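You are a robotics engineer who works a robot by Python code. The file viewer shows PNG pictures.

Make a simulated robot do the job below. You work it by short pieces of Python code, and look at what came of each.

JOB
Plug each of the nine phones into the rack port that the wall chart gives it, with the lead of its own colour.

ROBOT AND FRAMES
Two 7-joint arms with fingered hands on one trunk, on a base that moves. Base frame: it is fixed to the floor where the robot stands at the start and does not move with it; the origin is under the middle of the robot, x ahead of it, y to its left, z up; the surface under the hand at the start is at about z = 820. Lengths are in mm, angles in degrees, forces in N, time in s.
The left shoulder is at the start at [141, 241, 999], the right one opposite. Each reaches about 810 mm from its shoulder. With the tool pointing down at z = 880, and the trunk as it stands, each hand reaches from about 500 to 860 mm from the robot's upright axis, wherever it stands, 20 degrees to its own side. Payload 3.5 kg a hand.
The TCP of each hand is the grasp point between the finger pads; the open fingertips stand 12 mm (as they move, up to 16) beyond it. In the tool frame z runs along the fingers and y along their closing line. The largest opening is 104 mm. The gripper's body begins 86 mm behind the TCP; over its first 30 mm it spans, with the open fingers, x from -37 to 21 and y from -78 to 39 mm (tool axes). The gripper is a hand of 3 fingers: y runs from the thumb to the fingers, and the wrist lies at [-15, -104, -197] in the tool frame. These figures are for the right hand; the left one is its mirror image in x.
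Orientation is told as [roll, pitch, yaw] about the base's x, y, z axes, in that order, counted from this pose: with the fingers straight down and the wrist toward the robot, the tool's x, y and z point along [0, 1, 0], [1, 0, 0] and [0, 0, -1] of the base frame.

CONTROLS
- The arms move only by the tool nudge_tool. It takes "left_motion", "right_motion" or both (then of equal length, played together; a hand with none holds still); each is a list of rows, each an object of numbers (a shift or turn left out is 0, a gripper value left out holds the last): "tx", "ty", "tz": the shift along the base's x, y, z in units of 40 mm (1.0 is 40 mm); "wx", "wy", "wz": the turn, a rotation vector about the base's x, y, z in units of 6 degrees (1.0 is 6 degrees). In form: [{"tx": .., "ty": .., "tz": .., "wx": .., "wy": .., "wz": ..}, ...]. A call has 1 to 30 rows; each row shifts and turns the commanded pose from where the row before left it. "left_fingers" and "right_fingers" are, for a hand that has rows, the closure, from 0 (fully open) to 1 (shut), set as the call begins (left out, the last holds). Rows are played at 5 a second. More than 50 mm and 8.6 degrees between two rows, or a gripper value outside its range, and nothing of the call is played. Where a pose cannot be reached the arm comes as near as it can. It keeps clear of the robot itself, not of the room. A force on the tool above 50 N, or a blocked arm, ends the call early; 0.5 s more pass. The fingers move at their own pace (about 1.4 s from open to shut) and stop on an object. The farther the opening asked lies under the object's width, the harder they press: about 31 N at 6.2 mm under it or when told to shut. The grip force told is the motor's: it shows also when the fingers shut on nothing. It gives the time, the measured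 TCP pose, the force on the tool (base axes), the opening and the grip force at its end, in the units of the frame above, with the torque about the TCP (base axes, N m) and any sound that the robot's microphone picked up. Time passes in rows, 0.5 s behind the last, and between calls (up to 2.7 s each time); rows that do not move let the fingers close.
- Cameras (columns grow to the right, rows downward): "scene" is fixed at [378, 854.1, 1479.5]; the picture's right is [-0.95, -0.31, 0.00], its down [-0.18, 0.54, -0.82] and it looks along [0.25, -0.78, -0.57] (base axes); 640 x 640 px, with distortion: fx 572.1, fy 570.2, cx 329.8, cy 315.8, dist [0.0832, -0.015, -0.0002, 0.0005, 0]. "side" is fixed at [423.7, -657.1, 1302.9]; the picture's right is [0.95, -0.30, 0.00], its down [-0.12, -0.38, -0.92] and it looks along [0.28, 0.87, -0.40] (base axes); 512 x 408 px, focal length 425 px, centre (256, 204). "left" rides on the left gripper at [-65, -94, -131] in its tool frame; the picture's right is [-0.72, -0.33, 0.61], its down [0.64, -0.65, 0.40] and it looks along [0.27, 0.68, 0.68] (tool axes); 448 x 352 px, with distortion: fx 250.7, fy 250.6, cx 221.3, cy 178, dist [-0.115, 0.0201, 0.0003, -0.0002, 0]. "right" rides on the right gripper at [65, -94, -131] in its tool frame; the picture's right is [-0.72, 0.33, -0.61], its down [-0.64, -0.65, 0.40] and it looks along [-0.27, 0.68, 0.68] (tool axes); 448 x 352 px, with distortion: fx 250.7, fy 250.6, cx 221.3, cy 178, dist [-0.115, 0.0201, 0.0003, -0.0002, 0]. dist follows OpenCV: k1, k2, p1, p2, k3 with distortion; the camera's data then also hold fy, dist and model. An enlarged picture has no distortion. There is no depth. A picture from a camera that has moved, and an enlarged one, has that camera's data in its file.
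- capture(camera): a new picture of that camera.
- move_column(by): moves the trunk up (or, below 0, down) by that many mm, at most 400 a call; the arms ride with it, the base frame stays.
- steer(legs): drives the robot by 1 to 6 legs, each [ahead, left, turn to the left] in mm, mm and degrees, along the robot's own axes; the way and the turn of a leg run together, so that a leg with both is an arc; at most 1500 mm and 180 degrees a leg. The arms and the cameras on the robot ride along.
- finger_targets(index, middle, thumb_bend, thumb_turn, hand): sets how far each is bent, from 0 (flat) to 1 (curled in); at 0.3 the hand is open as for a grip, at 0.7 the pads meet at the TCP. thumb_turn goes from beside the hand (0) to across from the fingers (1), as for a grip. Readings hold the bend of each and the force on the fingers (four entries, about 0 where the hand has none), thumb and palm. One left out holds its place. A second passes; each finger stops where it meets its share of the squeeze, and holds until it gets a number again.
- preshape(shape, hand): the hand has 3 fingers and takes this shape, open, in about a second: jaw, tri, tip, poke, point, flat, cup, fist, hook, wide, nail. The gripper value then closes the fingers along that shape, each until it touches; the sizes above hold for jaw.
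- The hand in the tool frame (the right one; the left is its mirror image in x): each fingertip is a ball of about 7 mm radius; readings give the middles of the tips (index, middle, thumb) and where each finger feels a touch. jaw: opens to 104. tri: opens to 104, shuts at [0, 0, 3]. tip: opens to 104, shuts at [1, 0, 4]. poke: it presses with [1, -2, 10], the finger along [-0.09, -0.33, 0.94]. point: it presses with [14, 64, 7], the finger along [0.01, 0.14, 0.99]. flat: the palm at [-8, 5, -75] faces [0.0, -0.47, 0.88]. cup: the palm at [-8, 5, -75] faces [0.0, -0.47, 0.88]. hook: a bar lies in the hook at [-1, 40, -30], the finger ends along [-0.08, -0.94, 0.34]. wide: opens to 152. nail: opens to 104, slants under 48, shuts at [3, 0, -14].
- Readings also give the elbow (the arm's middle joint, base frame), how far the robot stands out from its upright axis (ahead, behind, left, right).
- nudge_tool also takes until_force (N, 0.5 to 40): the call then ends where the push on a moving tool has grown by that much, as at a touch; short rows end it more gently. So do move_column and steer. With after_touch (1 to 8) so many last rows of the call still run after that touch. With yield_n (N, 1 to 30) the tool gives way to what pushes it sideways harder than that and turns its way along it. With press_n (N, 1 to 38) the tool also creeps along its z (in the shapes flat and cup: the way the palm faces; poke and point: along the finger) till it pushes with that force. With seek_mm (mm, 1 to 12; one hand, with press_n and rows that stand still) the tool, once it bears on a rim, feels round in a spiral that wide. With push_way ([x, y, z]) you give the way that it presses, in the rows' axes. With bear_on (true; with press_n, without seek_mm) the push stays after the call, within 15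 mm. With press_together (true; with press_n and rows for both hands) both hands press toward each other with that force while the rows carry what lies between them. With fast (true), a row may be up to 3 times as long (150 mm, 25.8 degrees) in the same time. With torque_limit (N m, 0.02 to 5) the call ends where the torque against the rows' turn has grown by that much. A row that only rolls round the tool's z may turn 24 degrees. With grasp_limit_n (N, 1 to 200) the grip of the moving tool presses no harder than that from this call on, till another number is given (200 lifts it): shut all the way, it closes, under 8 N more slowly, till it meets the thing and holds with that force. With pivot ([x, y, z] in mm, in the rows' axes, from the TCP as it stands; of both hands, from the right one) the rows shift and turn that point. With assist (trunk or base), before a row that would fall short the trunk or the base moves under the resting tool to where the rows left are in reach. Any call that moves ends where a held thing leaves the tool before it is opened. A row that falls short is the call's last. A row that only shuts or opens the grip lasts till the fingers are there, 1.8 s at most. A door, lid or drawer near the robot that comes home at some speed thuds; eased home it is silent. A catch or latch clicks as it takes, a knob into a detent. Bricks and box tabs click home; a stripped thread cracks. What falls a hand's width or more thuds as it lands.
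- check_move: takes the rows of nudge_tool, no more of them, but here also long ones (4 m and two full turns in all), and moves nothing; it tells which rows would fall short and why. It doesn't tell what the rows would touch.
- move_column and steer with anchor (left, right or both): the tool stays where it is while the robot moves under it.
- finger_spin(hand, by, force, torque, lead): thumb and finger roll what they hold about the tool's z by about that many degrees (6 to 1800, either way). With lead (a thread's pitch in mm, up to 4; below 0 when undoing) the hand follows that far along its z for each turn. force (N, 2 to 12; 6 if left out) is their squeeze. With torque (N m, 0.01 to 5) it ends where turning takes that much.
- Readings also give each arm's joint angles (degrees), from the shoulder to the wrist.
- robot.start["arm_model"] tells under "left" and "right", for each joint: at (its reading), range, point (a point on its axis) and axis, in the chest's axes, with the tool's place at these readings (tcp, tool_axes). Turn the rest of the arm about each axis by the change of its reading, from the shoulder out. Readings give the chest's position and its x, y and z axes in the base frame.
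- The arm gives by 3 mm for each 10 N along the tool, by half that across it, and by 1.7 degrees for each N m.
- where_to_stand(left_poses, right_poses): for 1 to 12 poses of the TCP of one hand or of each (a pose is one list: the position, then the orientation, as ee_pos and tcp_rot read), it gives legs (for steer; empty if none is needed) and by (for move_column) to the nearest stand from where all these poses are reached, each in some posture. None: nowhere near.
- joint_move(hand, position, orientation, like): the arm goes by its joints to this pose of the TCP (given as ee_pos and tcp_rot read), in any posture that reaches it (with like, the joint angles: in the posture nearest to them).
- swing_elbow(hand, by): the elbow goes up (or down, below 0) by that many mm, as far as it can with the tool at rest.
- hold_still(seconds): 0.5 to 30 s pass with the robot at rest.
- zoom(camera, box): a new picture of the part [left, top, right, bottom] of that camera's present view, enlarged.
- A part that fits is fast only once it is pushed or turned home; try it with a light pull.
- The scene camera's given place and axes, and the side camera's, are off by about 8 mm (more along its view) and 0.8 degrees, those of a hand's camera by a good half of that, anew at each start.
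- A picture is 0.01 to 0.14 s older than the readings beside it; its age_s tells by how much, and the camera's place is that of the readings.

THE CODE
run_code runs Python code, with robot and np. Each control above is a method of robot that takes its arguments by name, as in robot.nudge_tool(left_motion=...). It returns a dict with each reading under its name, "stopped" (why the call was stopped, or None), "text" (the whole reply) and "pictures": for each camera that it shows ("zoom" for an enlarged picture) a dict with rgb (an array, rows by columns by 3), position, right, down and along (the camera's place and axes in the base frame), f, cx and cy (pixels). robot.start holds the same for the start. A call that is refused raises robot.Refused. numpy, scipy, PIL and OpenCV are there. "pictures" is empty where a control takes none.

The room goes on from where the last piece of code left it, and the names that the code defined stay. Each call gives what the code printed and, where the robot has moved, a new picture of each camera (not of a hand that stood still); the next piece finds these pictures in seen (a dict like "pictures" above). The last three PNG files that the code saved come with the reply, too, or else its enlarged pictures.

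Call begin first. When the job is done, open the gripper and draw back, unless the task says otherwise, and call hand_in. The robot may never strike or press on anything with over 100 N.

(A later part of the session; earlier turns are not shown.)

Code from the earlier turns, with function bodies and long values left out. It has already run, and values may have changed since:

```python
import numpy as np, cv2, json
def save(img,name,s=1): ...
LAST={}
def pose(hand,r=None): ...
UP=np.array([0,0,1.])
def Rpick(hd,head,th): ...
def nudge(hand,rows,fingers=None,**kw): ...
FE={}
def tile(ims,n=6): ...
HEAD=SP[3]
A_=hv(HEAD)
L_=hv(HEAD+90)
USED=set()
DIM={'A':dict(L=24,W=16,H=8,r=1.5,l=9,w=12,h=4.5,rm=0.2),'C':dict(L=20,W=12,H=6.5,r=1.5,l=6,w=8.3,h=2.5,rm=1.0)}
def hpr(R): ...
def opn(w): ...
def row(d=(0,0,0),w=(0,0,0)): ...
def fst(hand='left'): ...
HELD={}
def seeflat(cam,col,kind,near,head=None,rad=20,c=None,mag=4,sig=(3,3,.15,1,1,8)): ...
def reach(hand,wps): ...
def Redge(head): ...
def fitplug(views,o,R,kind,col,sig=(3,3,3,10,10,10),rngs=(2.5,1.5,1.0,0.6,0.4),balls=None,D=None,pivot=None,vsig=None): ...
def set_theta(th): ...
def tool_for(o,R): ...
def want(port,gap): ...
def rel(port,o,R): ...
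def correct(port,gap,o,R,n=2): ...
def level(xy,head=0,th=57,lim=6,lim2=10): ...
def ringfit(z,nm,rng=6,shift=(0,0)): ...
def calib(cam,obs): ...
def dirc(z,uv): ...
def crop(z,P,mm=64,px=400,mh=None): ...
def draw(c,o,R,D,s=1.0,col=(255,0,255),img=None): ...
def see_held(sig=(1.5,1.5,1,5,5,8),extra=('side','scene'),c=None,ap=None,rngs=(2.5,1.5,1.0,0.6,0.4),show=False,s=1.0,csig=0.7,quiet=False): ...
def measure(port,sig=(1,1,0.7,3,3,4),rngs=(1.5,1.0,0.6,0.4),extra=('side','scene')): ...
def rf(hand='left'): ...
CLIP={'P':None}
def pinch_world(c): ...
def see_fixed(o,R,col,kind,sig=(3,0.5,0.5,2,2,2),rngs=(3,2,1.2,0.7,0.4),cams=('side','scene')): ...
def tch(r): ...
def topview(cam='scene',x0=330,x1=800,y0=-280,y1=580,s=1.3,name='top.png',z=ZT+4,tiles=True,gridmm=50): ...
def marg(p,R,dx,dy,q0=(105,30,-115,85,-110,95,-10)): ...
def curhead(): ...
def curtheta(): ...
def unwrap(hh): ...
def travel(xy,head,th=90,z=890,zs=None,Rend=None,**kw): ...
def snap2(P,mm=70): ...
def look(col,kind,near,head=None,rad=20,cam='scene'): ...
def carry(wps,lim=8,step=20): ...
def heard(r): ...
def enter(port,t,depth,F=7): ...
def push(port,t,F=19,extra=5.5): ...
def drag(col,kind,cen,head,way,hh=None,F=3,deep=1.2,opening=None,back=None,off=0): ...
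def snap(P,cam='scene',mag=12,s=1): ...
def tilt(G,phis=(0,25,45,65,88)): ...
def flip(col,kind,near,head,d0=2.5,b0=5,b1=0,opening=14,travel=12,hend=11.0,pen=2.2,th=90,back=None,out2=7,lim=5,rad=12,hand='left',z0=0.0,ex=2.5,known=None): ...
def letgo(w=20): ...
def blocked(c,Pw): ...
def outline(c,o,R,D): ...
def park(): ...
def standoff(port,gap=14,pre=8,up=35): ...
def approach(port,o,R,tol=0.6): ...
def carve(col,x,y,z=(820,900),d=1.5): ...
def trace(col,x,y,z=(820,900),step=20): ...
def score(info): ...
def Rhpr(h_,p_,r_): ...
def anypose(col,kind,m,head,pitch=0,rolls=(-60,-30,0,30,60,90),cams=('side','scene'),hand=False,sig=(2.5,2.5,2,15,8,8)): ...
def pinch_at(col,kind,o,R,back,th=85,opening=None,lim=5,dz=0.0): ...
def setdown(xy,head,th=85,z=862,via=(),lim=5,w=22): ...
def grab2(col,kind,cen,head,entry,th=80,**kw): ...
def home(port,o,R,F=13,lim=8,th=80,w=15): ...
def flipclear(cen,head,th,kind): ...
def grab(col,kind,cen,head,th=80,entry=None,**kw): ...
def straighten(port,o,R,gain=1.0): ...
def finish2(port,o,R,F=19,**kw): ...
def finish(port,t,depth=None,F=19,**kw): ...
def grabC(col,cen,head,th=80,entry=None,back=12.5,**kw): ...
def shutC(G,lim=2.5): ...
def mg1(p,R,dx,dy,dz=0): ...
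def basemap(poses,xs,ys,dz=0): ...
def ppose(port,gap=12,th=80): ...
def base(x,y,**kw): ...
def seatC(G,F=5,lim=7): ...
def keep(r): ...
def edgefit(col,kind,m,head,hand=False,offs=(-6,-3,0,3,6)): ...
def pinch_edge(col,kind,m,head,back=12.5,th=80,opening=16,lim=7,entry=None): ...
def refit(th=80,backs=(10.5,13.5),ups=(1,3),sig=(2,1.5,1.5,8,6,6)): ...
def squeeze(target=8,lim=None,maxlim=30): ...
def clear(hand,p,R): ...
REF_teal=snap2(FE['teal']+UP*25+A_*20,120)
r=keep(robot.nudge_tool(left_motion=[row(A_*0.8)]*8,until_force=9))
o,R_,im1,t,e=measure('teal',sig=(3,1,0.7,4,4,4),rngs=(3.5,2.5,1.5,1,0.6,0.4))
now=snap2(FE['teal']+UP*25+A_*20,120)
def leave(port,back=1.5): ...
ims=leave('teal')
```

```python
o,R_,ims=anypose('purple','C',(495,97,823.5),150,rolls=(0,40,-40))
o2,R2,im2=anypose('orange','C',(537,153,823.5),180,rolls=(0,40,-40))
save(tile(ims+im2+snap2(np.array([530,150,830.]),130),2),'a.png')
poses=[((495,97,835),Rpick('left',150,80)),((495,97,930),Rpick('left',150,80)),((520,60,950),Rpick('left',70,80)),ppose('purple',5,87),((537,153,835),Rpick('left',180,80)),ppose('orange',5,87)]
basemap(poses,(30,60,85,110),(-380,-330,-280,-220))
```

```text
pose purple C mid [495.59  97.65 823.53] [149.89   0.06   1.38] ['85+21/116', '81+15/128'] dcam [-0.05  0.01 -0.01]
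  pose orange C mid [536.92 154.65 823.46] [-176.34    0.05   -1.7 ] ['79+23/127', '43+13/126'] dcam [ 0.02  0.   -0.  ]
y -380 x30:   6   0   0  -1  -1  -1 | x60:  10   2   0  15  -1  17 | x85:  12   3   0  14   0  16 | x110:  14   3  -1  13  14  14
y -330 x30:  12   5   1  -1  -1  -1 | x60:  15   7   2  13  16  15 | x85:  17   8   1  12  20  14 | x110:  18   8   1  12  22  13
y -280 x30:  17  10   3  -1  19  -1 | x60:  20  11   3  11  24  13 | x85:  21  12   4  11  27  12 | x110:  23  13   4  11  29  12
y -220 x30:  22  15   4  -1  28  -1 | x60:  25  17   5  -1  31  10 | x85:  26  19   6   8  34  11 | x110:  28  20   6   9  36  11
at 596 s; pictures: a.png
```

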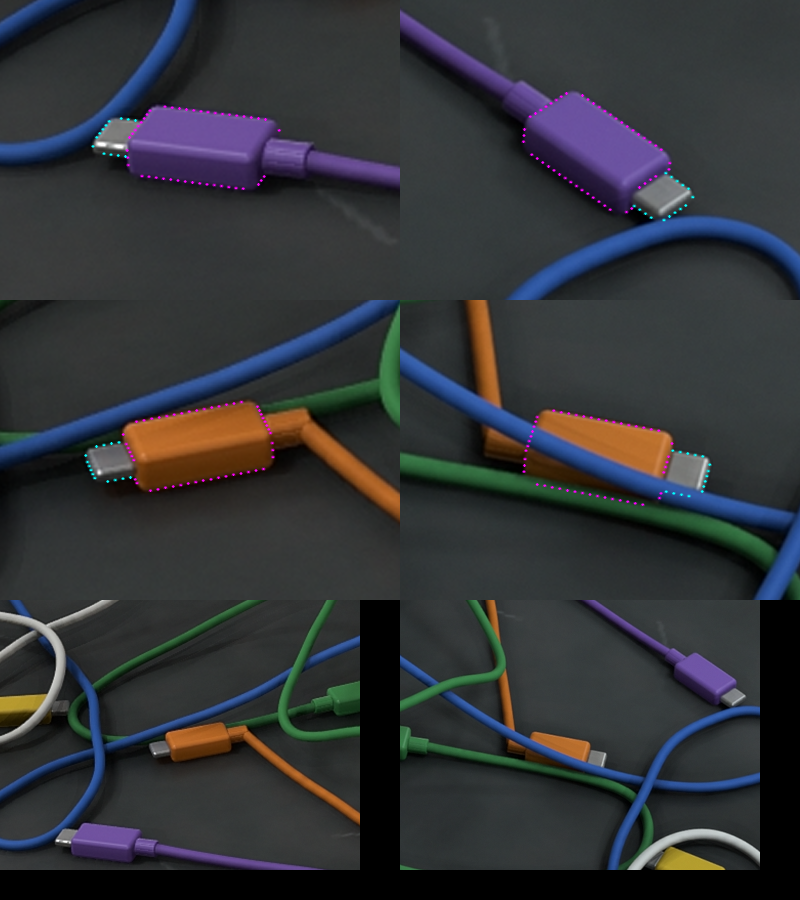

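```python
base(85,-270)
cen,hd_=look('purple','C',(495.6,97.7),150,rad=8)
G=grabC('purple',cen,hd_)
ims=G['ims']
if 35<G['ph']<100:
    ims=ims+shutC(G)
    if 70<G['ph']<105: ims=ims+seatC(G)
save(tile(ims,3),'a.png')
```

```text
base [77.2, -268.1, 0.0] 
  scene purple C centre [495.48  97.71 823.51] [150.47  -0.7    1.1 ] 1.37 ['85+19/128']
  left purple C centre [496.48  98.41 823.52] [149.91  -0.11   0.09] 0.68 ['40+29/127']
  pos [498.4, 97.5, 832.7] F [0.9, 0.3, 5.4] w 10.3 G 0.0 ff [0.1, 0.0, 0.0, 0.1, 5.2, 0.1] tips [-0.9, 13.5, 3.9] [0.2, -13.6, 3.4]
[None, None, [5.2, -15.8, 12.9]]
  tilt 53 ['61+29/128', '7+9/116', '51+27/129'] pivot moved -3.4 z -0.1 thumb 11.8 9.2 index -15.3 8.8
  pos [500.8, 101.6, 834.4] F [-0.2, 0.5, -0.3] w 0.0 G 2.0 ff [4.2, 0.0, 0.1, 0.0, 4.2, 0.0] tips [-0.2, 7.9, 4.9] [-0.6, -9.0, 4.5]
[[-1.1, 3.9, 3.5], None, [-0.3, -2.7, 5.0]]
  tilt 80 ['32+28/127', '10+18/116', '34+28/128'] pivot moved -4.3 z 1.6 thumb 11.4 10.6 index -5.5 10.0
  pos [500.2, 101.3, 832.2] F [0.1, -0.6, 0.8] w 0.0 G 3.0 ff [4.3, 0.0, 0.0, 0.0, 4.6, 0.0] tips [-0.2, 7.9, 4.9] [-0.6, -9.0, 4.5]
[[-0.6, 4.2, 3.7], None, [-0.1, -4.0, 5.8]]
  pos [501.1, 101.7, 841.6] F [0.0, 0.8, -0.4] w 0.0 G 7.0 ff [8.2, 0.0, 0.0, 0.0, 8.2, 0.1] tips [-2.7, 6.8, 5.1] [-0.9, -8.8, 4.0]
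 held theta 82.0 skew -5.9 roll 9.2 pinch in plug [-13.94   2.99   0.18] ['29+27/128', '16+11/116', '30+21/129'] | world [489.4  109.67 836.05] [144.23   2.14   9.12] dcam [-1.05 -0.41  0.48]
at 612 s; pictures: scene, right, left, side, a.png
```

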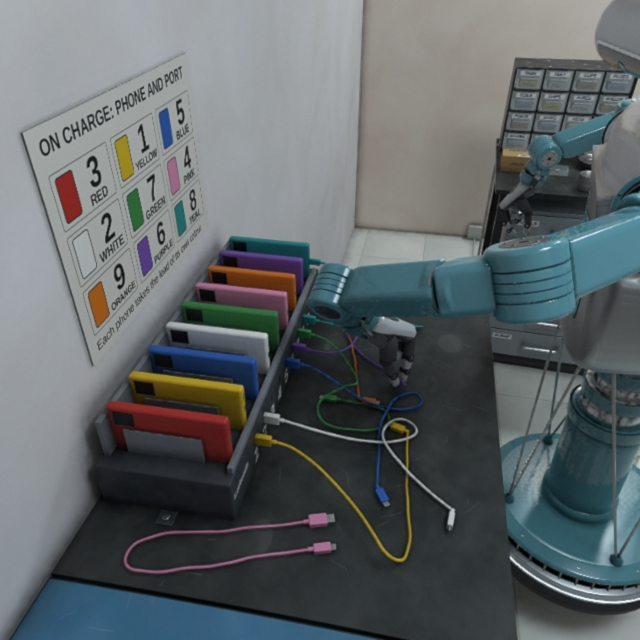

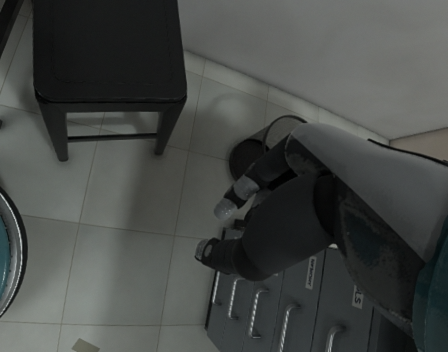

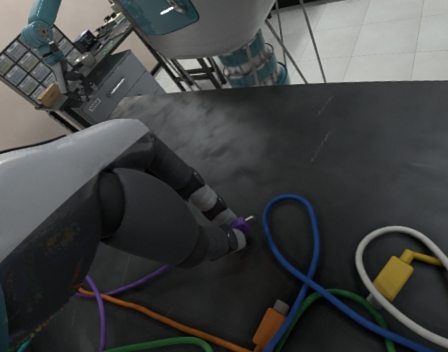

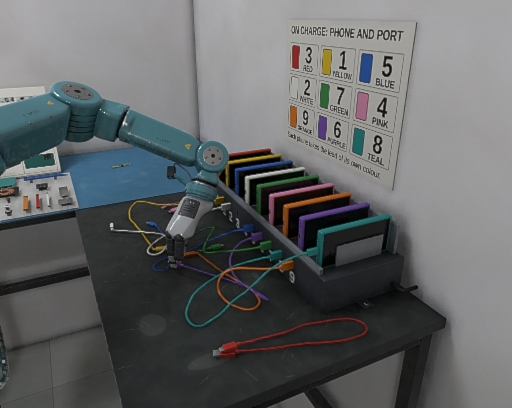

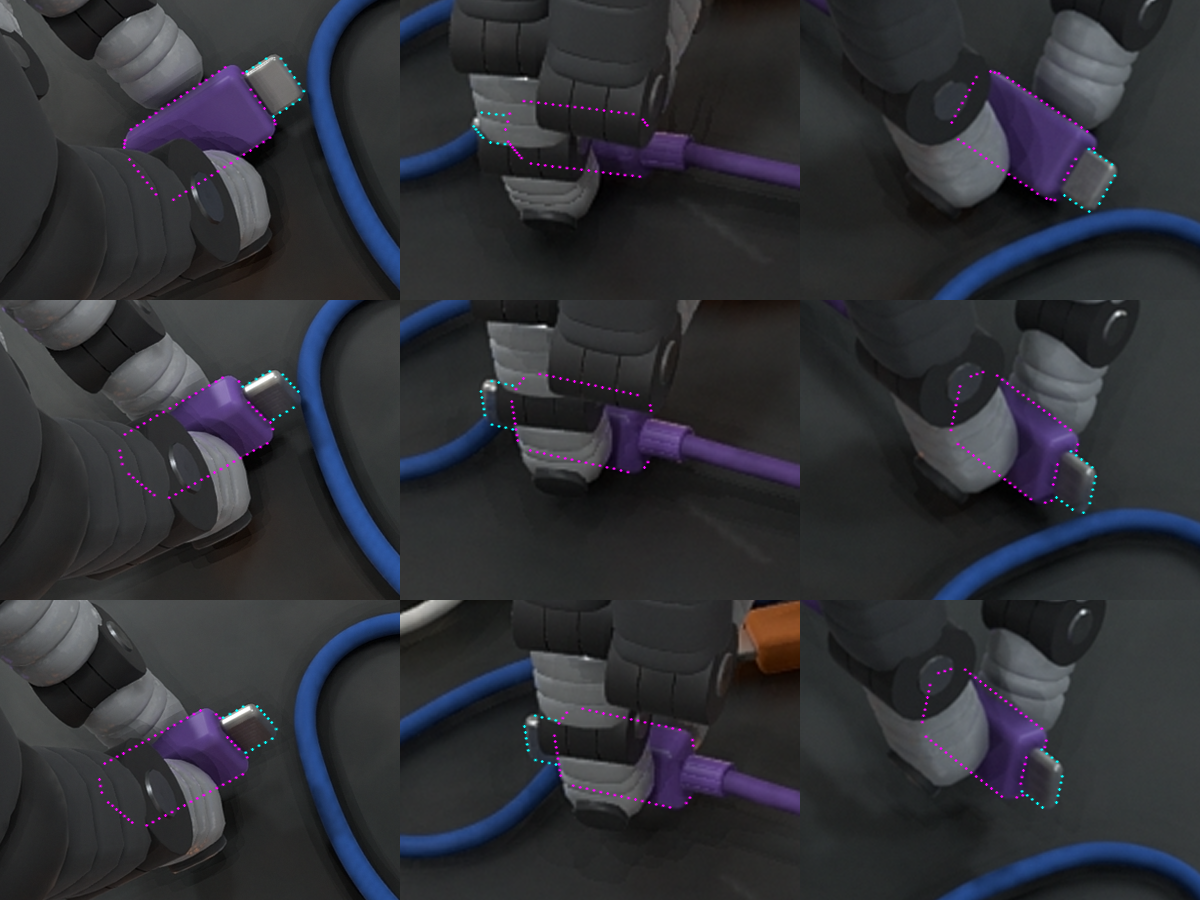

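```python
carry([(505,95,890,145),(520,70,930,100),(555,30,955,45),(610,-15,960,12)],lim=8); fst()
o,R_,ims,c=see_held(sig=(1.5,1.5,1,8,8,8))
save(tile(ims,3),'a.png'); save(tile(snap2(np.array([600,10,880.]),260),2),'b.png')
```

```text
pos [609.3, -13.9, 960.0] F [-1.1, 0.3, 0.7] w 0.0 G 8.6 ff [9.2, 0.0, 0.0, 0.0, 9.1, 0.0] tips [-1.4, 6.9, 4.9] [-0.4, -9.3, 2.7]
 held theta 81.8 skew -1.1 roll 6.3 pinch in plug [-13.42   2.34  -0.25] ['30+15/127', '20+11/119', '35+19/123'] | world [623.84 -12.84 955.04] [10.81  1.84  6.2 ] dcam [ 0.79 -0.54 -0.03]
at 618 s; pictures: scene, left, side, a.png, b.png
```

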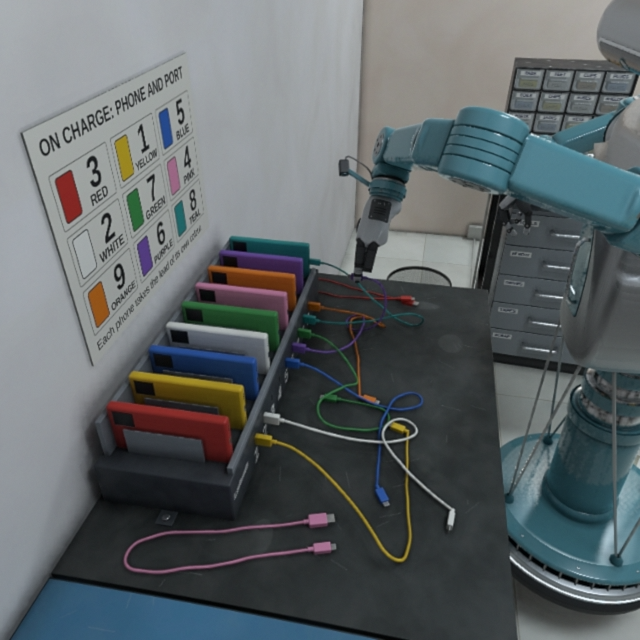

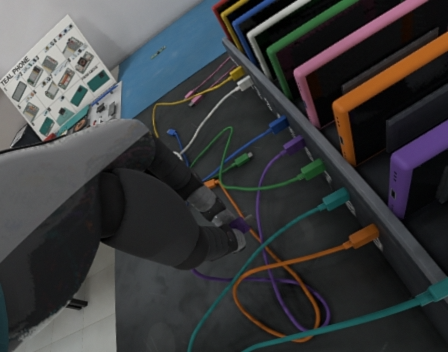

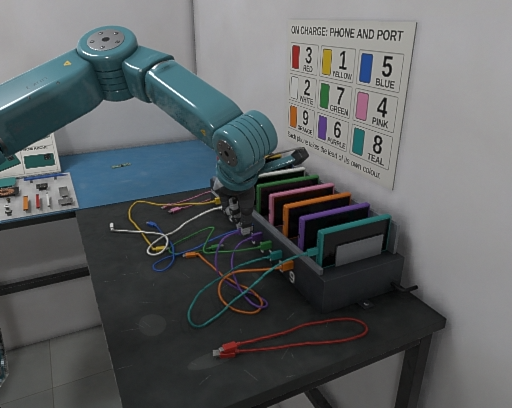

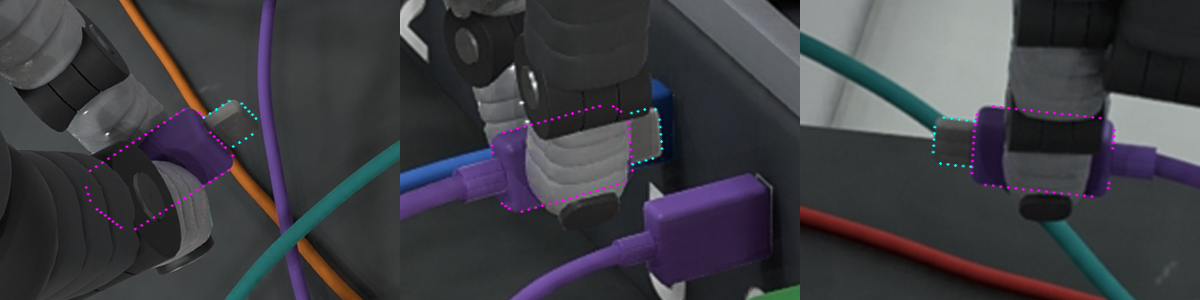

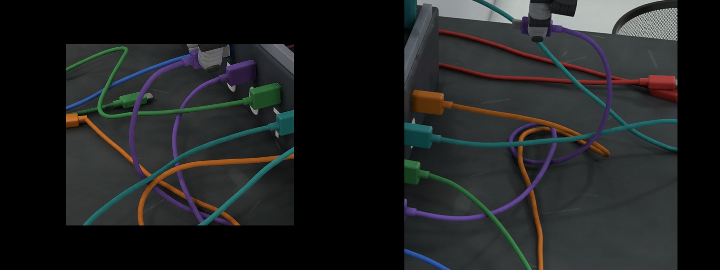

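```python
def startC(port,pre=8,up=15):
    o,R,ims,t,e=standoff(port,gap=10,pre=pre,up=up)
    p,Rt=pose('left')
    if not reach('left',[(p+A_*28,Rt)]): raise RuntimeError('reach')
    o,R,im0,t,e=approach(port,o,R,tol=0.5)
    if np.abs(t[1:]).max()>1.0 or np.abs(e).max()>2.5: save(tile(im0,3),'a.png'); globals().update(o=o,R_=R,t=t); raise RuntimeError('not aligned')
    o,R,im1,t,e=enter(port,t,4.5,F=4.5); fst()
    return o,R,im0+im1,t,e
o,R_,ims,t,e=startC('purple')
save(tile(ims,3),'a.png')
```

```text
held theta 81.6 skew -1.1 roll 6.3 pinch in plug [-13.55   2.44  -0.3 ] ['32+15/127', '20+13/119', '34+17/123'] | world [623.86 -12.85 955.03] [10.84  1.76  6.22] dcam [ 0.75 -0.36 -0.15]
 end clearance (8.6, 'thMCP', 'ph teal')
 held theta 80.8 skew -2.1 roll 6.1 pinch in plug [-13.33   2.49  -0.16] ['29+28/127', '19+0/118', '38+25/121'] | world [703.92 -25.01 929.05] [ 7.48 -0.84  0.03] dcam [ 0.47  0.05 -0.12]
  >> tip vs port (in,left,up) [-9.86 -1.29 -0.65] turn (roll,pitch down,yaw) [-0.02  0.84 -0.69]
 held theta 80.8 skew -1.9 roll 5.5 pinch in plug [-13.27   2.69  -0.16] ['28+29/127', '20+0/118', '42+26/121'] | world [708.72 -23.04 930.09] [ 8.29  0.02 -0.7 ] dcam [0.19 0.16 0.12]
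  >> tip vs port (in,left,up) [-4.83  0.07  0.48] turn (roll,pitch down,yaw) [ 0.7  -0.01  0.12]
 held theta 80.8 skew -2.2 roll 5.7 pinch in plug [-13.22   2.65  -0.08] ['23+27/127', '20+0/118', '31+26/121'] | world [711.36 -22.48 929.05] [ 7.9   0.05 -0.14] dcam [ 0.28  0.24 -0.03]
  >> tip vs port (in,left,up) [-2.13  0.2  -0.56] turn (roll,pitch down,yaw) [ 0.14 -0.05 -0.27]
 held theta 81.0 skew -2.3 roll 5.6 pinch in plug [-13.3    2.3   -0.36] ['22+29/127', '20+0/118', '36+26/121'] | world [711.38 -22.7  929.97] [ 7.83  0.21 -0.11] dcam [ 1.04 -0.37  0.28]
  >> tip vs port (in,left,up) [-2.14 -0.02  0.38] turn (roll,pitch down,yaw) [ 0.11 -0.21 -0.34]
 enter: F [-2.47  1.06  1.5 ] stop []
 held theta 79.1 skew -4.3 roll 3.5 pinch in plug [-12.43   2.87   0.12] ['21+12/110', '19+0/103', '41+11/106'] | world [715.21 -22.78 928.87] [ 6.02 -1.97 -1.93] dcam [-0.27  0.89 -0.03]
  >> tip vs port (in,left,up) [ 1.63 -0.85 -0.97] turn (roll,pitch down,yaw) [ 1.97  1.94 -2.18]
  pos [701.4, -23.7, 935.2] F [-2.6, 0.7, 1.5] w 0.0 G 7.7 ff [9.4, 0.0, 0.1, 0.0, 9.1, 0.1] tips [-1.4, 6.9, 4.9] [-0.4, -9.3, 2.7]
at 624 s; pictures: scene, left, side, a.png
```

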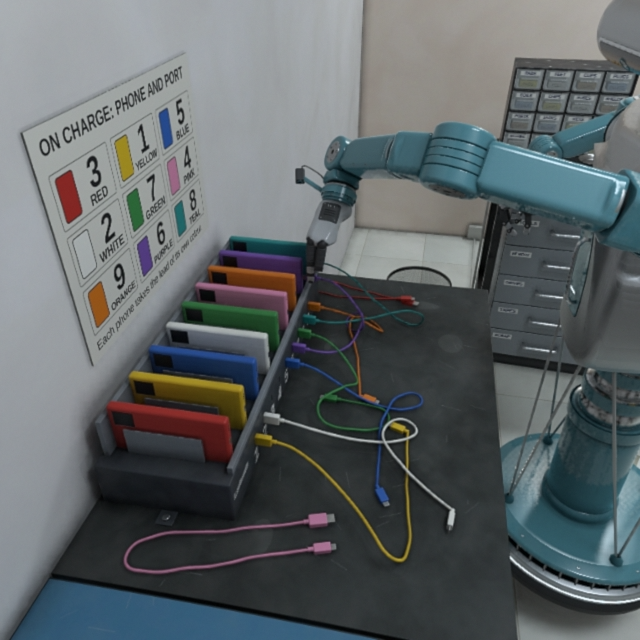

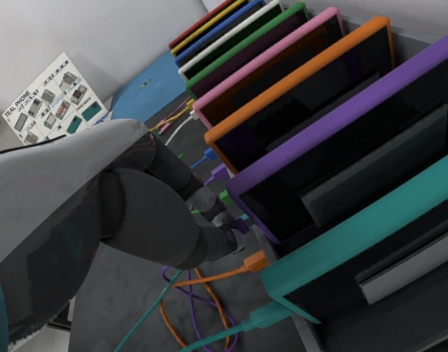

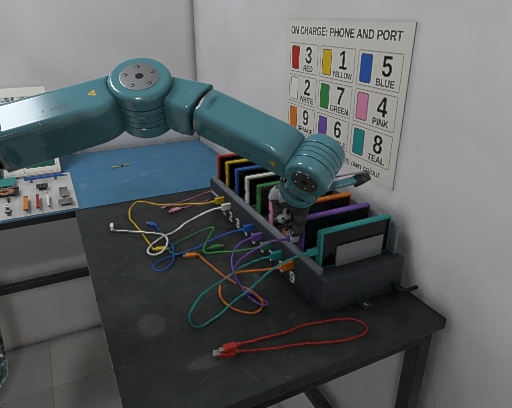

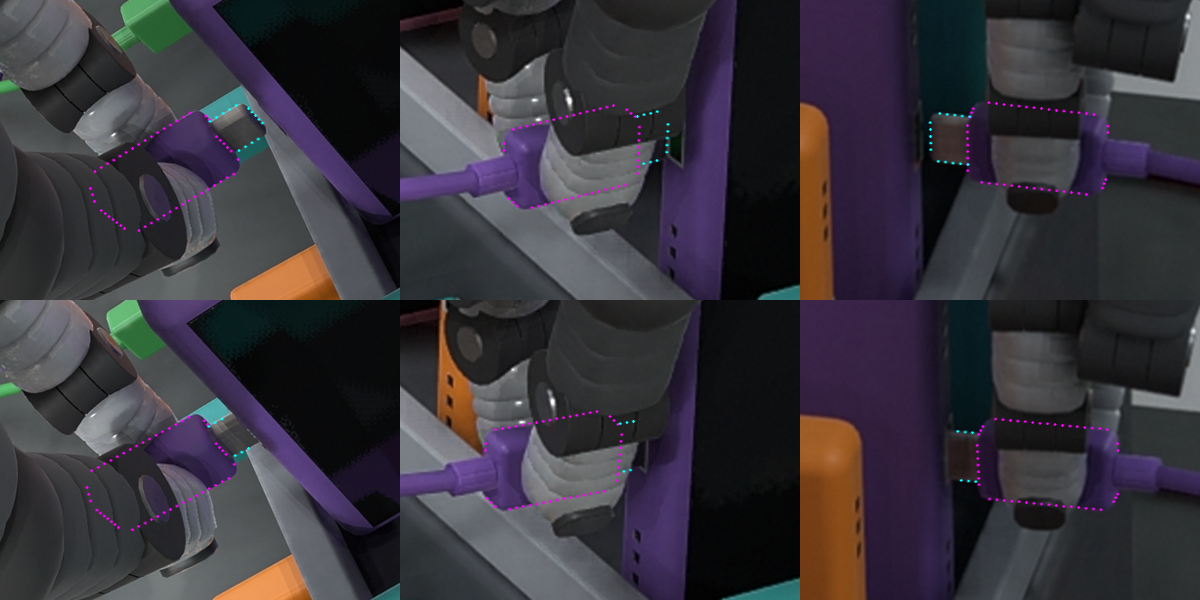

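```python
def pushC(port,t,grip=15,F=14,centre=0.8):
    nudge('left',[row((-L_*t[1]-UP*t[2])*centre),{},{}],fingers=1,grasp_limit_n=grip); fst()
    tp=LAST['left_fingertips']
    if abs(tp[0][0]-tp[2][0])>5.5: nudge('left',[{}]*2,fingers=1,grasp_limit_n=9); print('fingers crossing'); return measure(port,sig=(2,1,0.7,5,5,5))+(False,)
    f0=-rf()[0]; d=6.9-t[0]+max(0,10-f0)*0.4; n=int(np.ceil(d/0.8))
    r=keep(robot.nudge_tool(left_motion=[row(A_*d/n)]*n,until_force=max(3,F-f0))); print(' pushC: f0',round(f0,1),'F',rf(),'stop' if r['stopped'] else ''); fst()
    o,R,im1,t,e=measure(port,sig=(3,1,0.7,4,4,4),rngs=(3.5,2.5,1.5,1,0.6,0.4))
    return o,R,im1,t,e,bool(heard(r))
o,R_,ims,t,e,ok=pushC('purple',t)
save(tile(ims,3),'a.png')
```

```text
pos [701.9, -22.6, 935.9] F [-3.2, -0.5, 0.9] w 0.0 G 14.6 ff [16.2, 0.1, 0.0, 0.0, 15.8, 0.0] tips [-1.7, 6.9, 4.7] [-0.8, -8.2, 3.8]
 pushC: f0 3.2 F [-12.54   1.3    3.5 ] 
  pos [705.7, -21.7, 937.3] F [-12.6, -0.5, 3.5] w 0.0 G 15.2 ff [15.9, 0.1, 0.0, 0.0, 16.6, 0.0] tips [-1.7, 6.9, 4.7] [1.3, -8.1, 2.2]
 held theta 74.0 skew -7.3 roll 5.6 pinch in plug [-10.45   3.22   0.37] ['15+2/95', '26+0/97', '27+3/99'] | world [716.99 -20.59 930.85] [ 3.45 -7.79  0.88] dcam [-0.18 -0.01 -0.29]
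  >> tip vs port (in,left,up) [3.63 0.78 0.35] turn (roll,pitch down,yaw) [-0.56  7.82 -4.65]
at 627 s; pictures: scene, left, side, a.png
```

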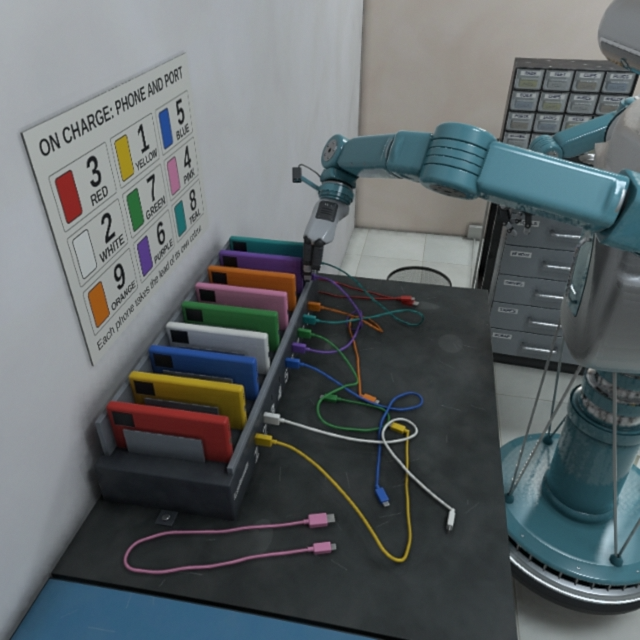

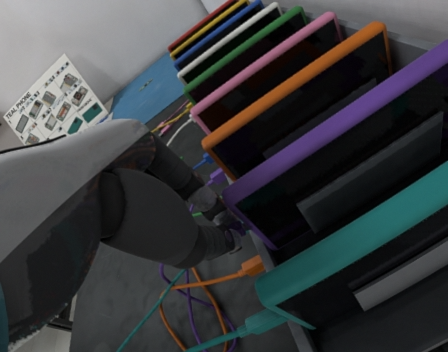

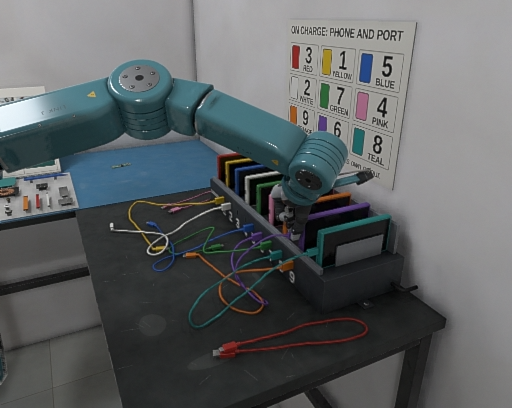

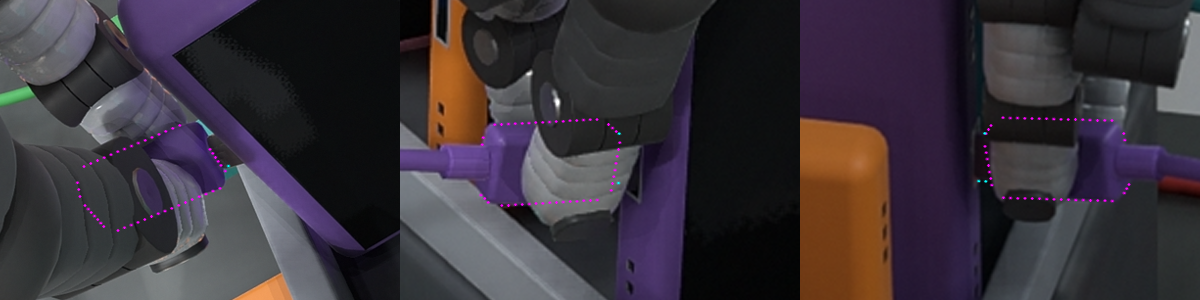

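```python
def level_in(port,o,R,gain=1.0):
    b=-(HELD['R'].T@(np.array([0,0,3.7])-HELD['o']))[0]; q=o-R[:,0]*b; d=FE[port]-q; d=d-A_*(d@A_); print(' level',round(d@L_,1),round(d[2],1))
    r=nudge('left',[row(d*gain/2)]*2+[{}]); print('  F',rf())
    return measure(port,sig=(3,1,0.7,5,6,7),rngs=(3.5,2.5,1.5,1,0.6,0.4))+(bool(heard(r)),)
o,R_,ims,t,e,ok=level_in('purple',o,R_,1.1)
if not ok and np.abs(e[1:]).max()<4:
    r=keep(robot.nudge_tool(left_motion=[row(A_*0.8)]*int(np.ceil((7.5-t[0])/0.8)),until_force=max(3,15+rf()[0]))); print(rf()); fst()
    o,R_,im1,t,e=measure('purple',sig=(3,1,0.7,4,4,4),rngs=(3.5,2.5,1.5,1,0.6,0.4)); ims+=im1
save(tile(ims,3),'a.png')
```

```text
level -2.2 -2.7
  [sound] ['heard: snap']
  F [-8.82  1.17  3.4 ]
 held theta 83.0 skew -4.2 roll 7.0 pinch in plug [-11.71   2.43   1.13] ['7+0/81', '21+0/93', '24+0/75'] | world [720.67 -22.84 929.12] [5.92 1.63 1.21] dcam [0.14 0.29 0.11]
  >> tip vs port (in,left,up) [ 7.03 -1.69 -0.3 ] turn (roll,pitch down,yaw) [-1.24 -1.61 -2.27]
at 628 s; pictures: scene, left, side, a.png
```

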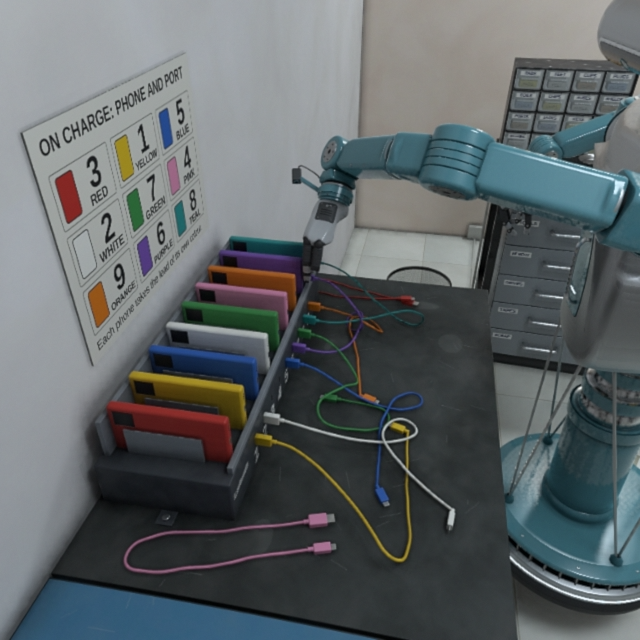

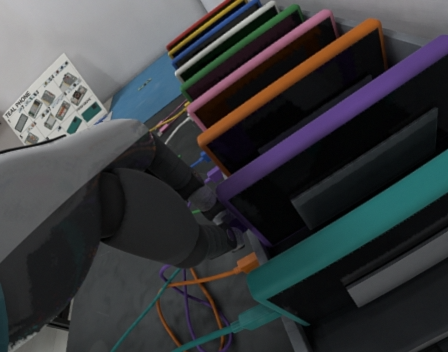

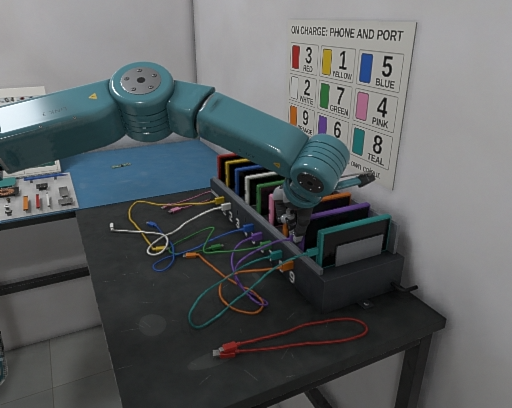

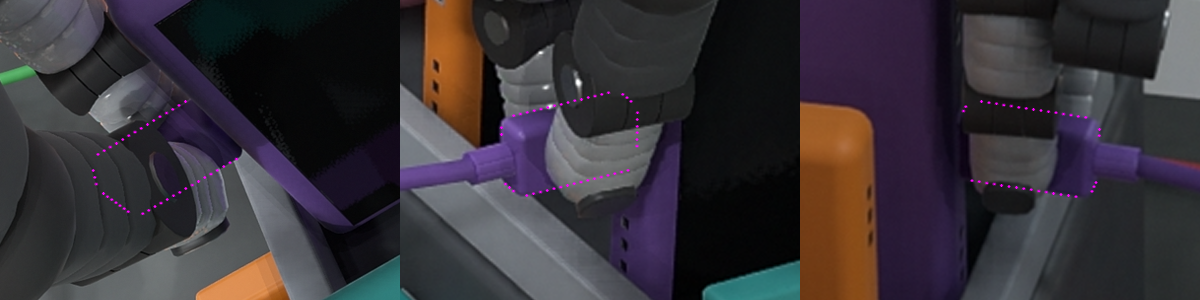

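```python
ims=leave('purple'); save(tile(ims,2),'b.png')
park(); topview(x0=420,x1=700,y0=-50,y1=300,s=2.5)
trace('blue',(500,600),(120,200)); trace('green',(530,640),(60,200)); trace('orange',(540,640),(0,170))
cen,hd_=look('orange','C',(537,154.6),184,rad=6)
```

```text
fixed ['65+0/78', '68+0/71'] left alone [ 7.19 -0.91  0.03] [-0.73 -1.94  1.03]
(510,159 h4) | (530,160 h7) | (550,159 h12) | (570,159 h20) | (590,157 h30) | 
(540,162 h3) (540,188 h27) | (560,159 h52) (560,163 h2) (560,170 h46) (560,194 h32) | (580,112 h29) (580,117 h36) (580,133 h55) (580,139 h12) (580,142 h67) (580,146 h17) (580,163 h29) (580,165 h3) (580,178 h15) (580,186 h43) (580,198 h36) | (600,92 h32) (600,151 h3) (600,164 h6) (600,172 h2) (600,196 h32) | (620,78 h38) | 
(550,26 h55) (550,146 h4) | (570,2 h42) (570,98 h2) | (590,43 h3) | (610,17 h26) |  | 
  scene orange C centre [538.29 148.79 823.5 ] [168.51   0.52  -0.15] 1.16 ['40+9/127']
at 635 s; pictures: scene, left, side, b.png, top.png
```

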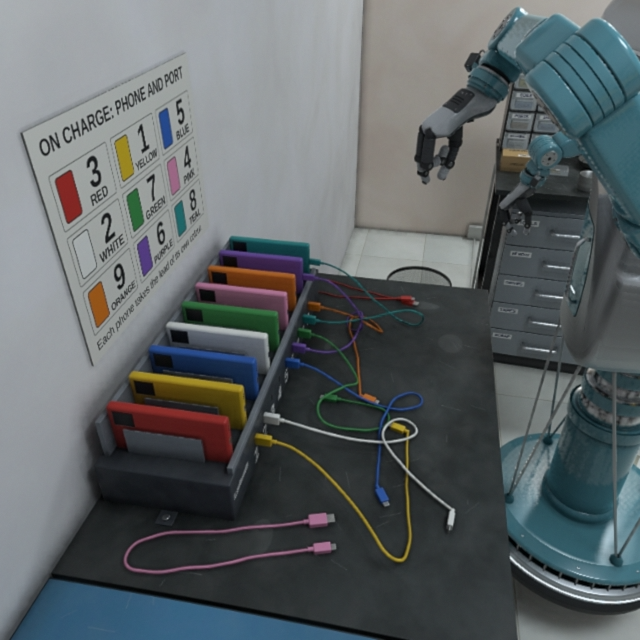

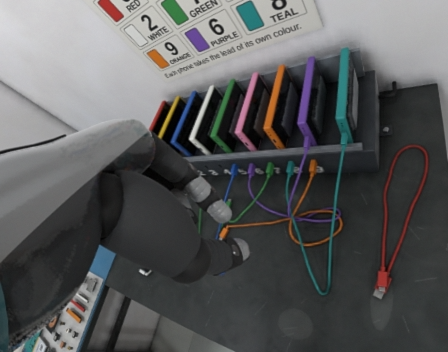

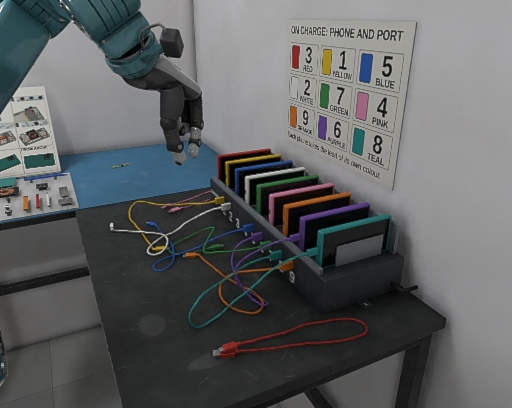

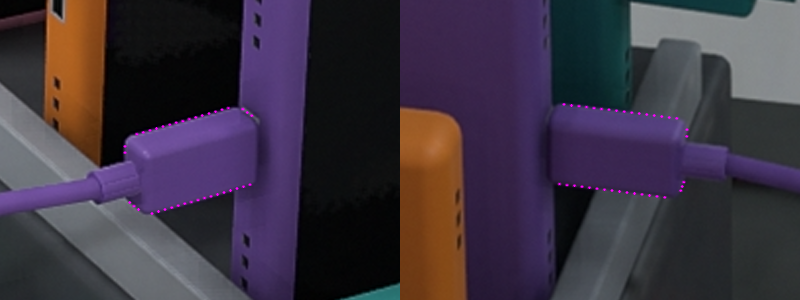

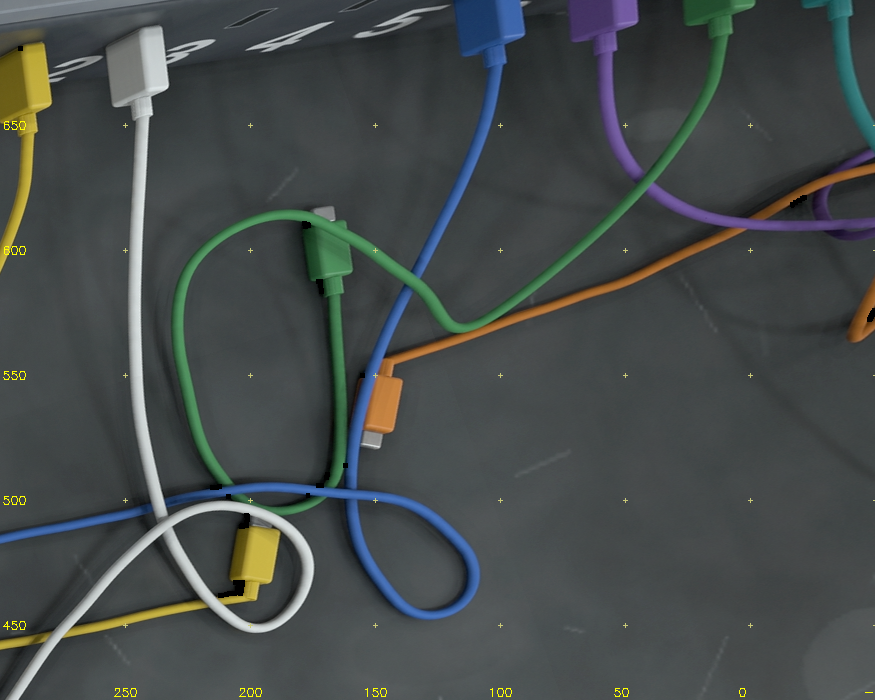

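```python
ims=drag('orange','C',cen,hd_,[(528,128,-8),(515,108,-20)],hh=78.5,off=1.0,opening=1)
travel((560,100),60,88,z=1000,step=40,dstep=8)
o,R_,im2=anypose('orange','C',(515,108,823.5),150,rolls=(0,))
save(tile(ims+snap2(np.array([520,115,825.]),110),3),'a.png')
```

```text
left orange C centre [538.13 148.97 823.53] [168.66  -0.03  -0.13] 1.1 ['52+10/117']
  pos [536.6, 147.0, 839.2] F [-0.2, 0.6, 0.5] w 0.1 G 5.8 ff [0.0, 0.0, 0.0, 0.0, 0.0, 0.0] tips [-0.5, 5.7, 4.2] [0.3, -4.6, 2.4]
   [[-2.2, 3.9, 3.4], None, [-0.4, -3.4, 3.7]]
  pos [512.2, 106.1, 837.8] F [0.6, -0.4, -0.6] w 0.1 G 5.3 ff [0.0, 0.0, 0.0, 0.0, 0.0, 0.0] tips [-0.5, 5.7, 4.2] [0.3, -4.6, 2.4]
  pose orange C mid [511.69 108.74 823.95] [148.89   1.27   7.52] ['0+11/115', '0+0/128'] dcam [0. 0. 0.]
at 648 s; pictures: scene, left, side, a.png
```

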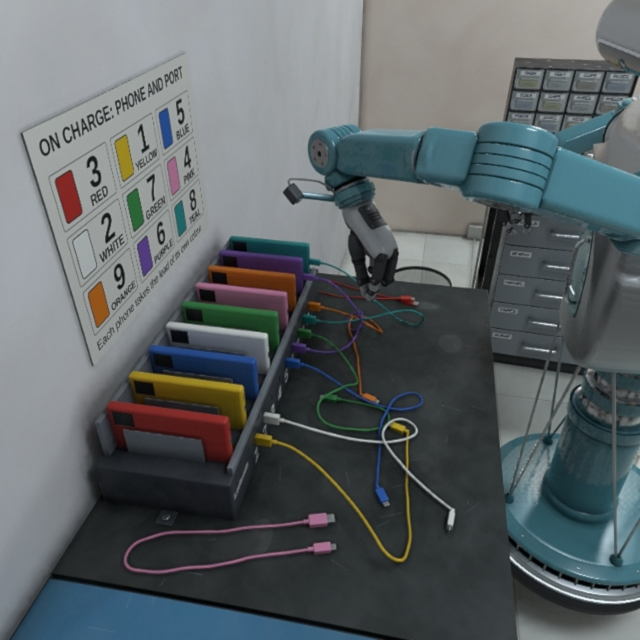

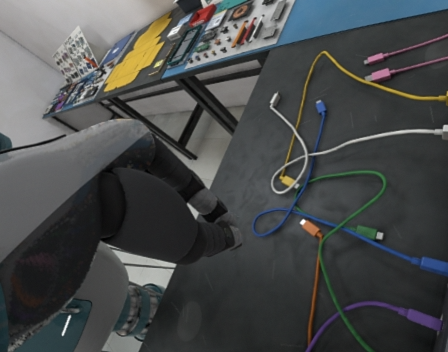

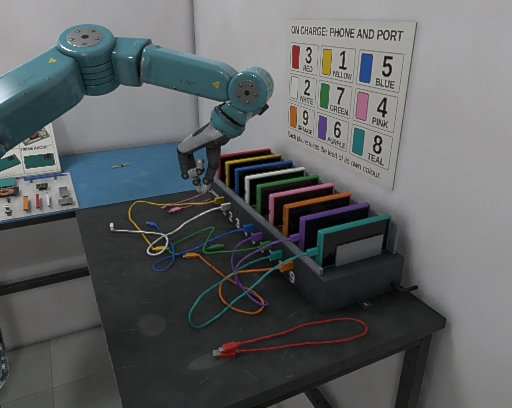

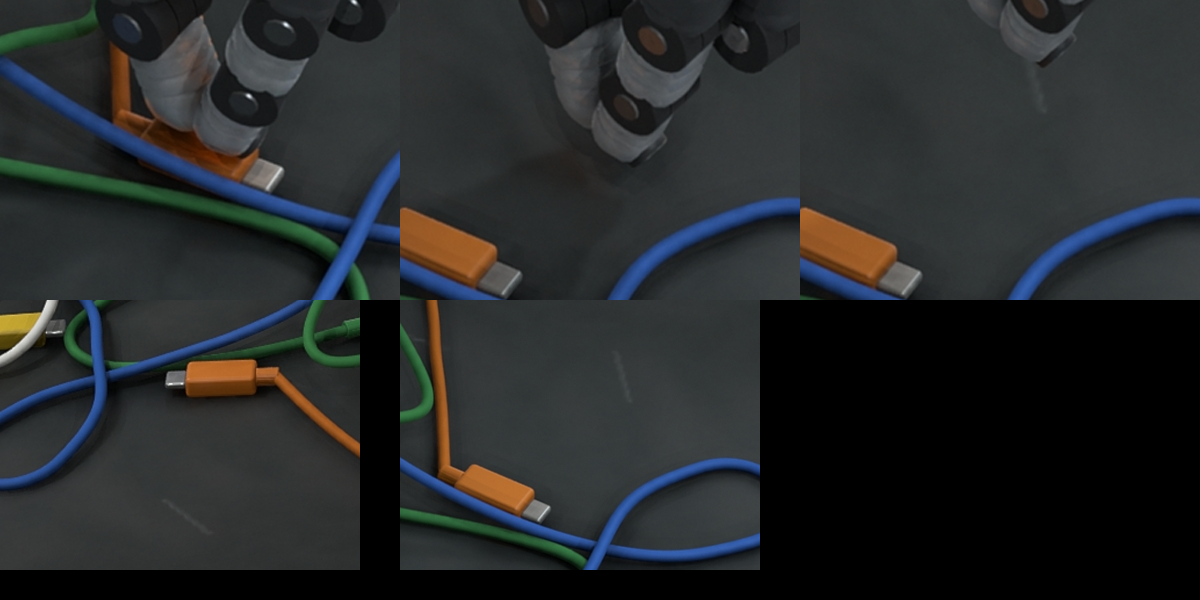

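```python
cen,hd_=look('orange','C',(537,146),165,rad=8)
ims=drag('orange','C',cen,hd_,[(528,126,-8),(517,108,-18)],opening=1,deep=1.5)
nudge('left',[row(UP*30)]*3)
save(tile(ims+snap2(np.array([520,115,825.]),110),3),'a.png')
```

```text
scene orange C centre [538.47 147.38 823.49] [165.68   0.95  -0.73] 1.34 ['38+28/127']
  left orange C centre [539.76 147.04 823.54] [167.28  -0.58   0.36] 1.31 ['46+26/127']
  pos [538.8, 147.7, 838.6] F [-0.4, -0.2, 0.6] w 0.2 G 5.0 ff [0.0, 0.0, 0.0, 0.0, 0.0, 0.0] tips [-0.4, 6.0, 4.0] [1.3, -4.9, 3.0]
   [[-2.2, 3.9, 3.4], None, [-0.4, -3.4, 3.7]]
  pos [516.9, 108.2, 835.8] F [0.2, 1.0, 2.3] w 0.2 G 4.9 ff [0.1, 0.0, 0.1, 0.0, 0.0, 0.0] tips [-0.4, 6.0, 4.0] [1.3, -4.9, 3.0]
at 659 s; pictures: scene, left, side, a.png
```

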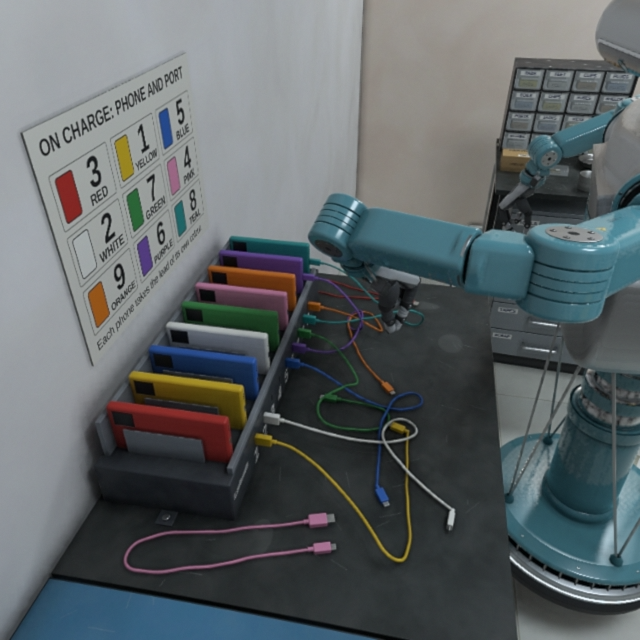

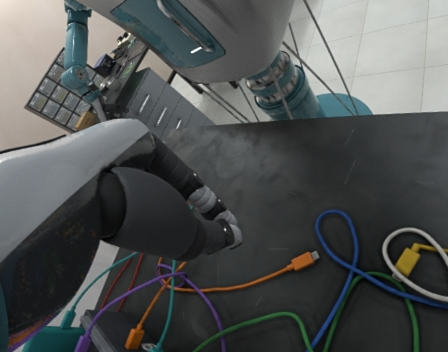

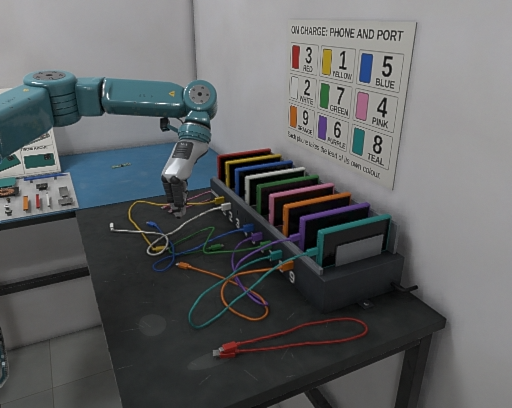

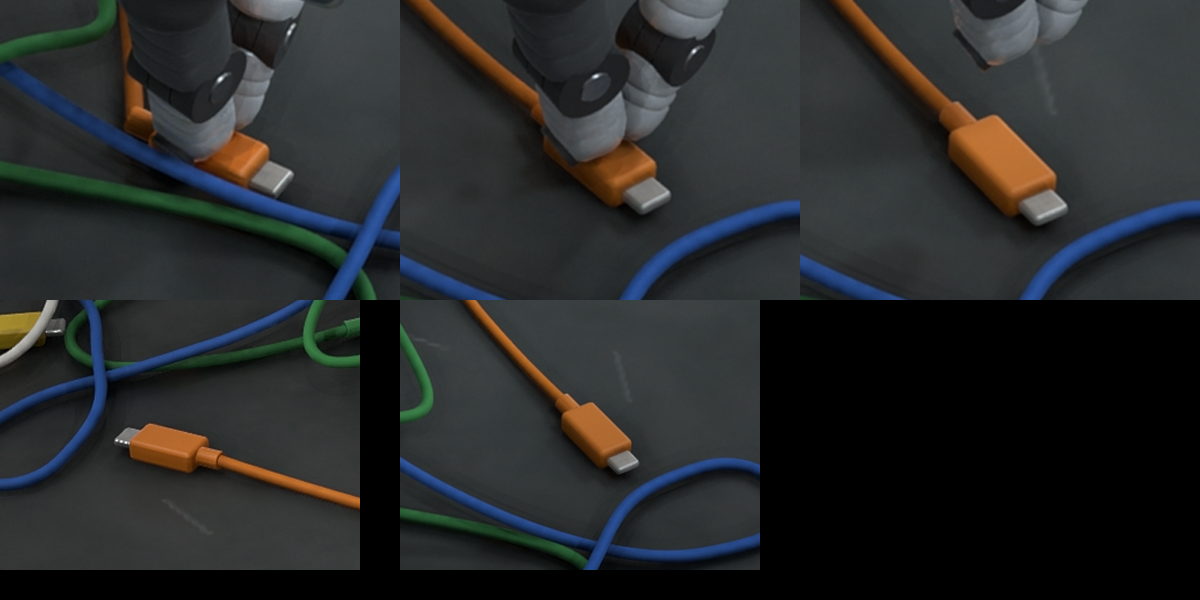

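```python
def takeC(col,near,head,**kw):
    cen,hd_=look(col,'C',near,head,rad=10)
    G=grabC(col,cen,hd_,**kw); globals()['G']=G; ims=G['ims']; ok=False
    if 35<G['ph']<100:
        ims=ims+shutC(G)
        if 70<G['ph']<105: ims=ims+seatC(G); ok=True
    save(tile(ims,3),'b.png')
    if not ok: raise RuntimeError('flip failed')
o,R_,z=seeflat('left','orange','C',(515,112),140,rad=10)
_look=look
def look(col,kind,near,head=None,rad=20,cam=None):
    best=None
    for cm in ([cam] if cam else ['scene','side']):
        o,R,z=seeflat(cm,col,kind,near,head,rad=rad,mag=6); D=DIM[kind]
        n=score(fitplug([z],o,R,kind,col,sig=(.3,.3,.1,1,1,1),rngs=(0.4,))[2])
        if best is None or n>best[0]*1.3: best=(n,o,R)
    n,o,R=best; return o-R[:,0]*DIM[kind]['L']/2,unwrap(hpr(R)[0])
takeC('orange',(o-R_[:,0]*11)[:2],unwrap(hpr(R_)[0]))
```

```text
left orange C centre [516.51 112.05 823.54] [138.93  -0.16  -0.32] 1.41 ['79+27/128']
  scene orange C centre [515.85 111.57 823.51] [139.18  -0.37   1.04] 1.39 ['85+27/129']
  side orange C centre [515.92 111.43 823.5 ] [139.08   0.19  -0.49] 1.12 ['82+18/116']
  left orange C centre [517.06 112.48 823.52] [138.49  -0.13  -0.02] 0.73 ['40+28/127']
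  pos [518.2, 112.1, 832.1] F [-0.8, 1.2, 3.1] w 11.5 G 0.2 ff [0.0, 0.1, 0.0, 0.0, 3.3, 0.0] tips [-0.3, 12.7, 3.5] [0.0, -15.9, 2.1]
[None, None, [5.7, -16.8, 11.1]]
  tilt 2 ['46+28/127', '18+2/114', '61+24/130'] pivot moved -0.6 z -0.6 thumb 10.2 10.3 index -18.4 9.0
Traceback (most recent call last):
  File "code134", line 18, in <module>
    takeC('orange',(o-R_[:,0]*11)[:2],unwrap(hpr(R_)[0]))
    ~~~~~^^^^^^^^^^^^^^^^^^^^^^^^^^^^^^^^^^^^^^^^^^^^^^^^
  File "code134", line 8, in takeC
    if not ok: raise RuntimeError('flip failed')
               ^^^^^^^^^^^^^^^^^^^^^^^^^^^^^^^^^
RuntimeError: flip failed
at 663 s; pictures: scene, left, side, b.png
```

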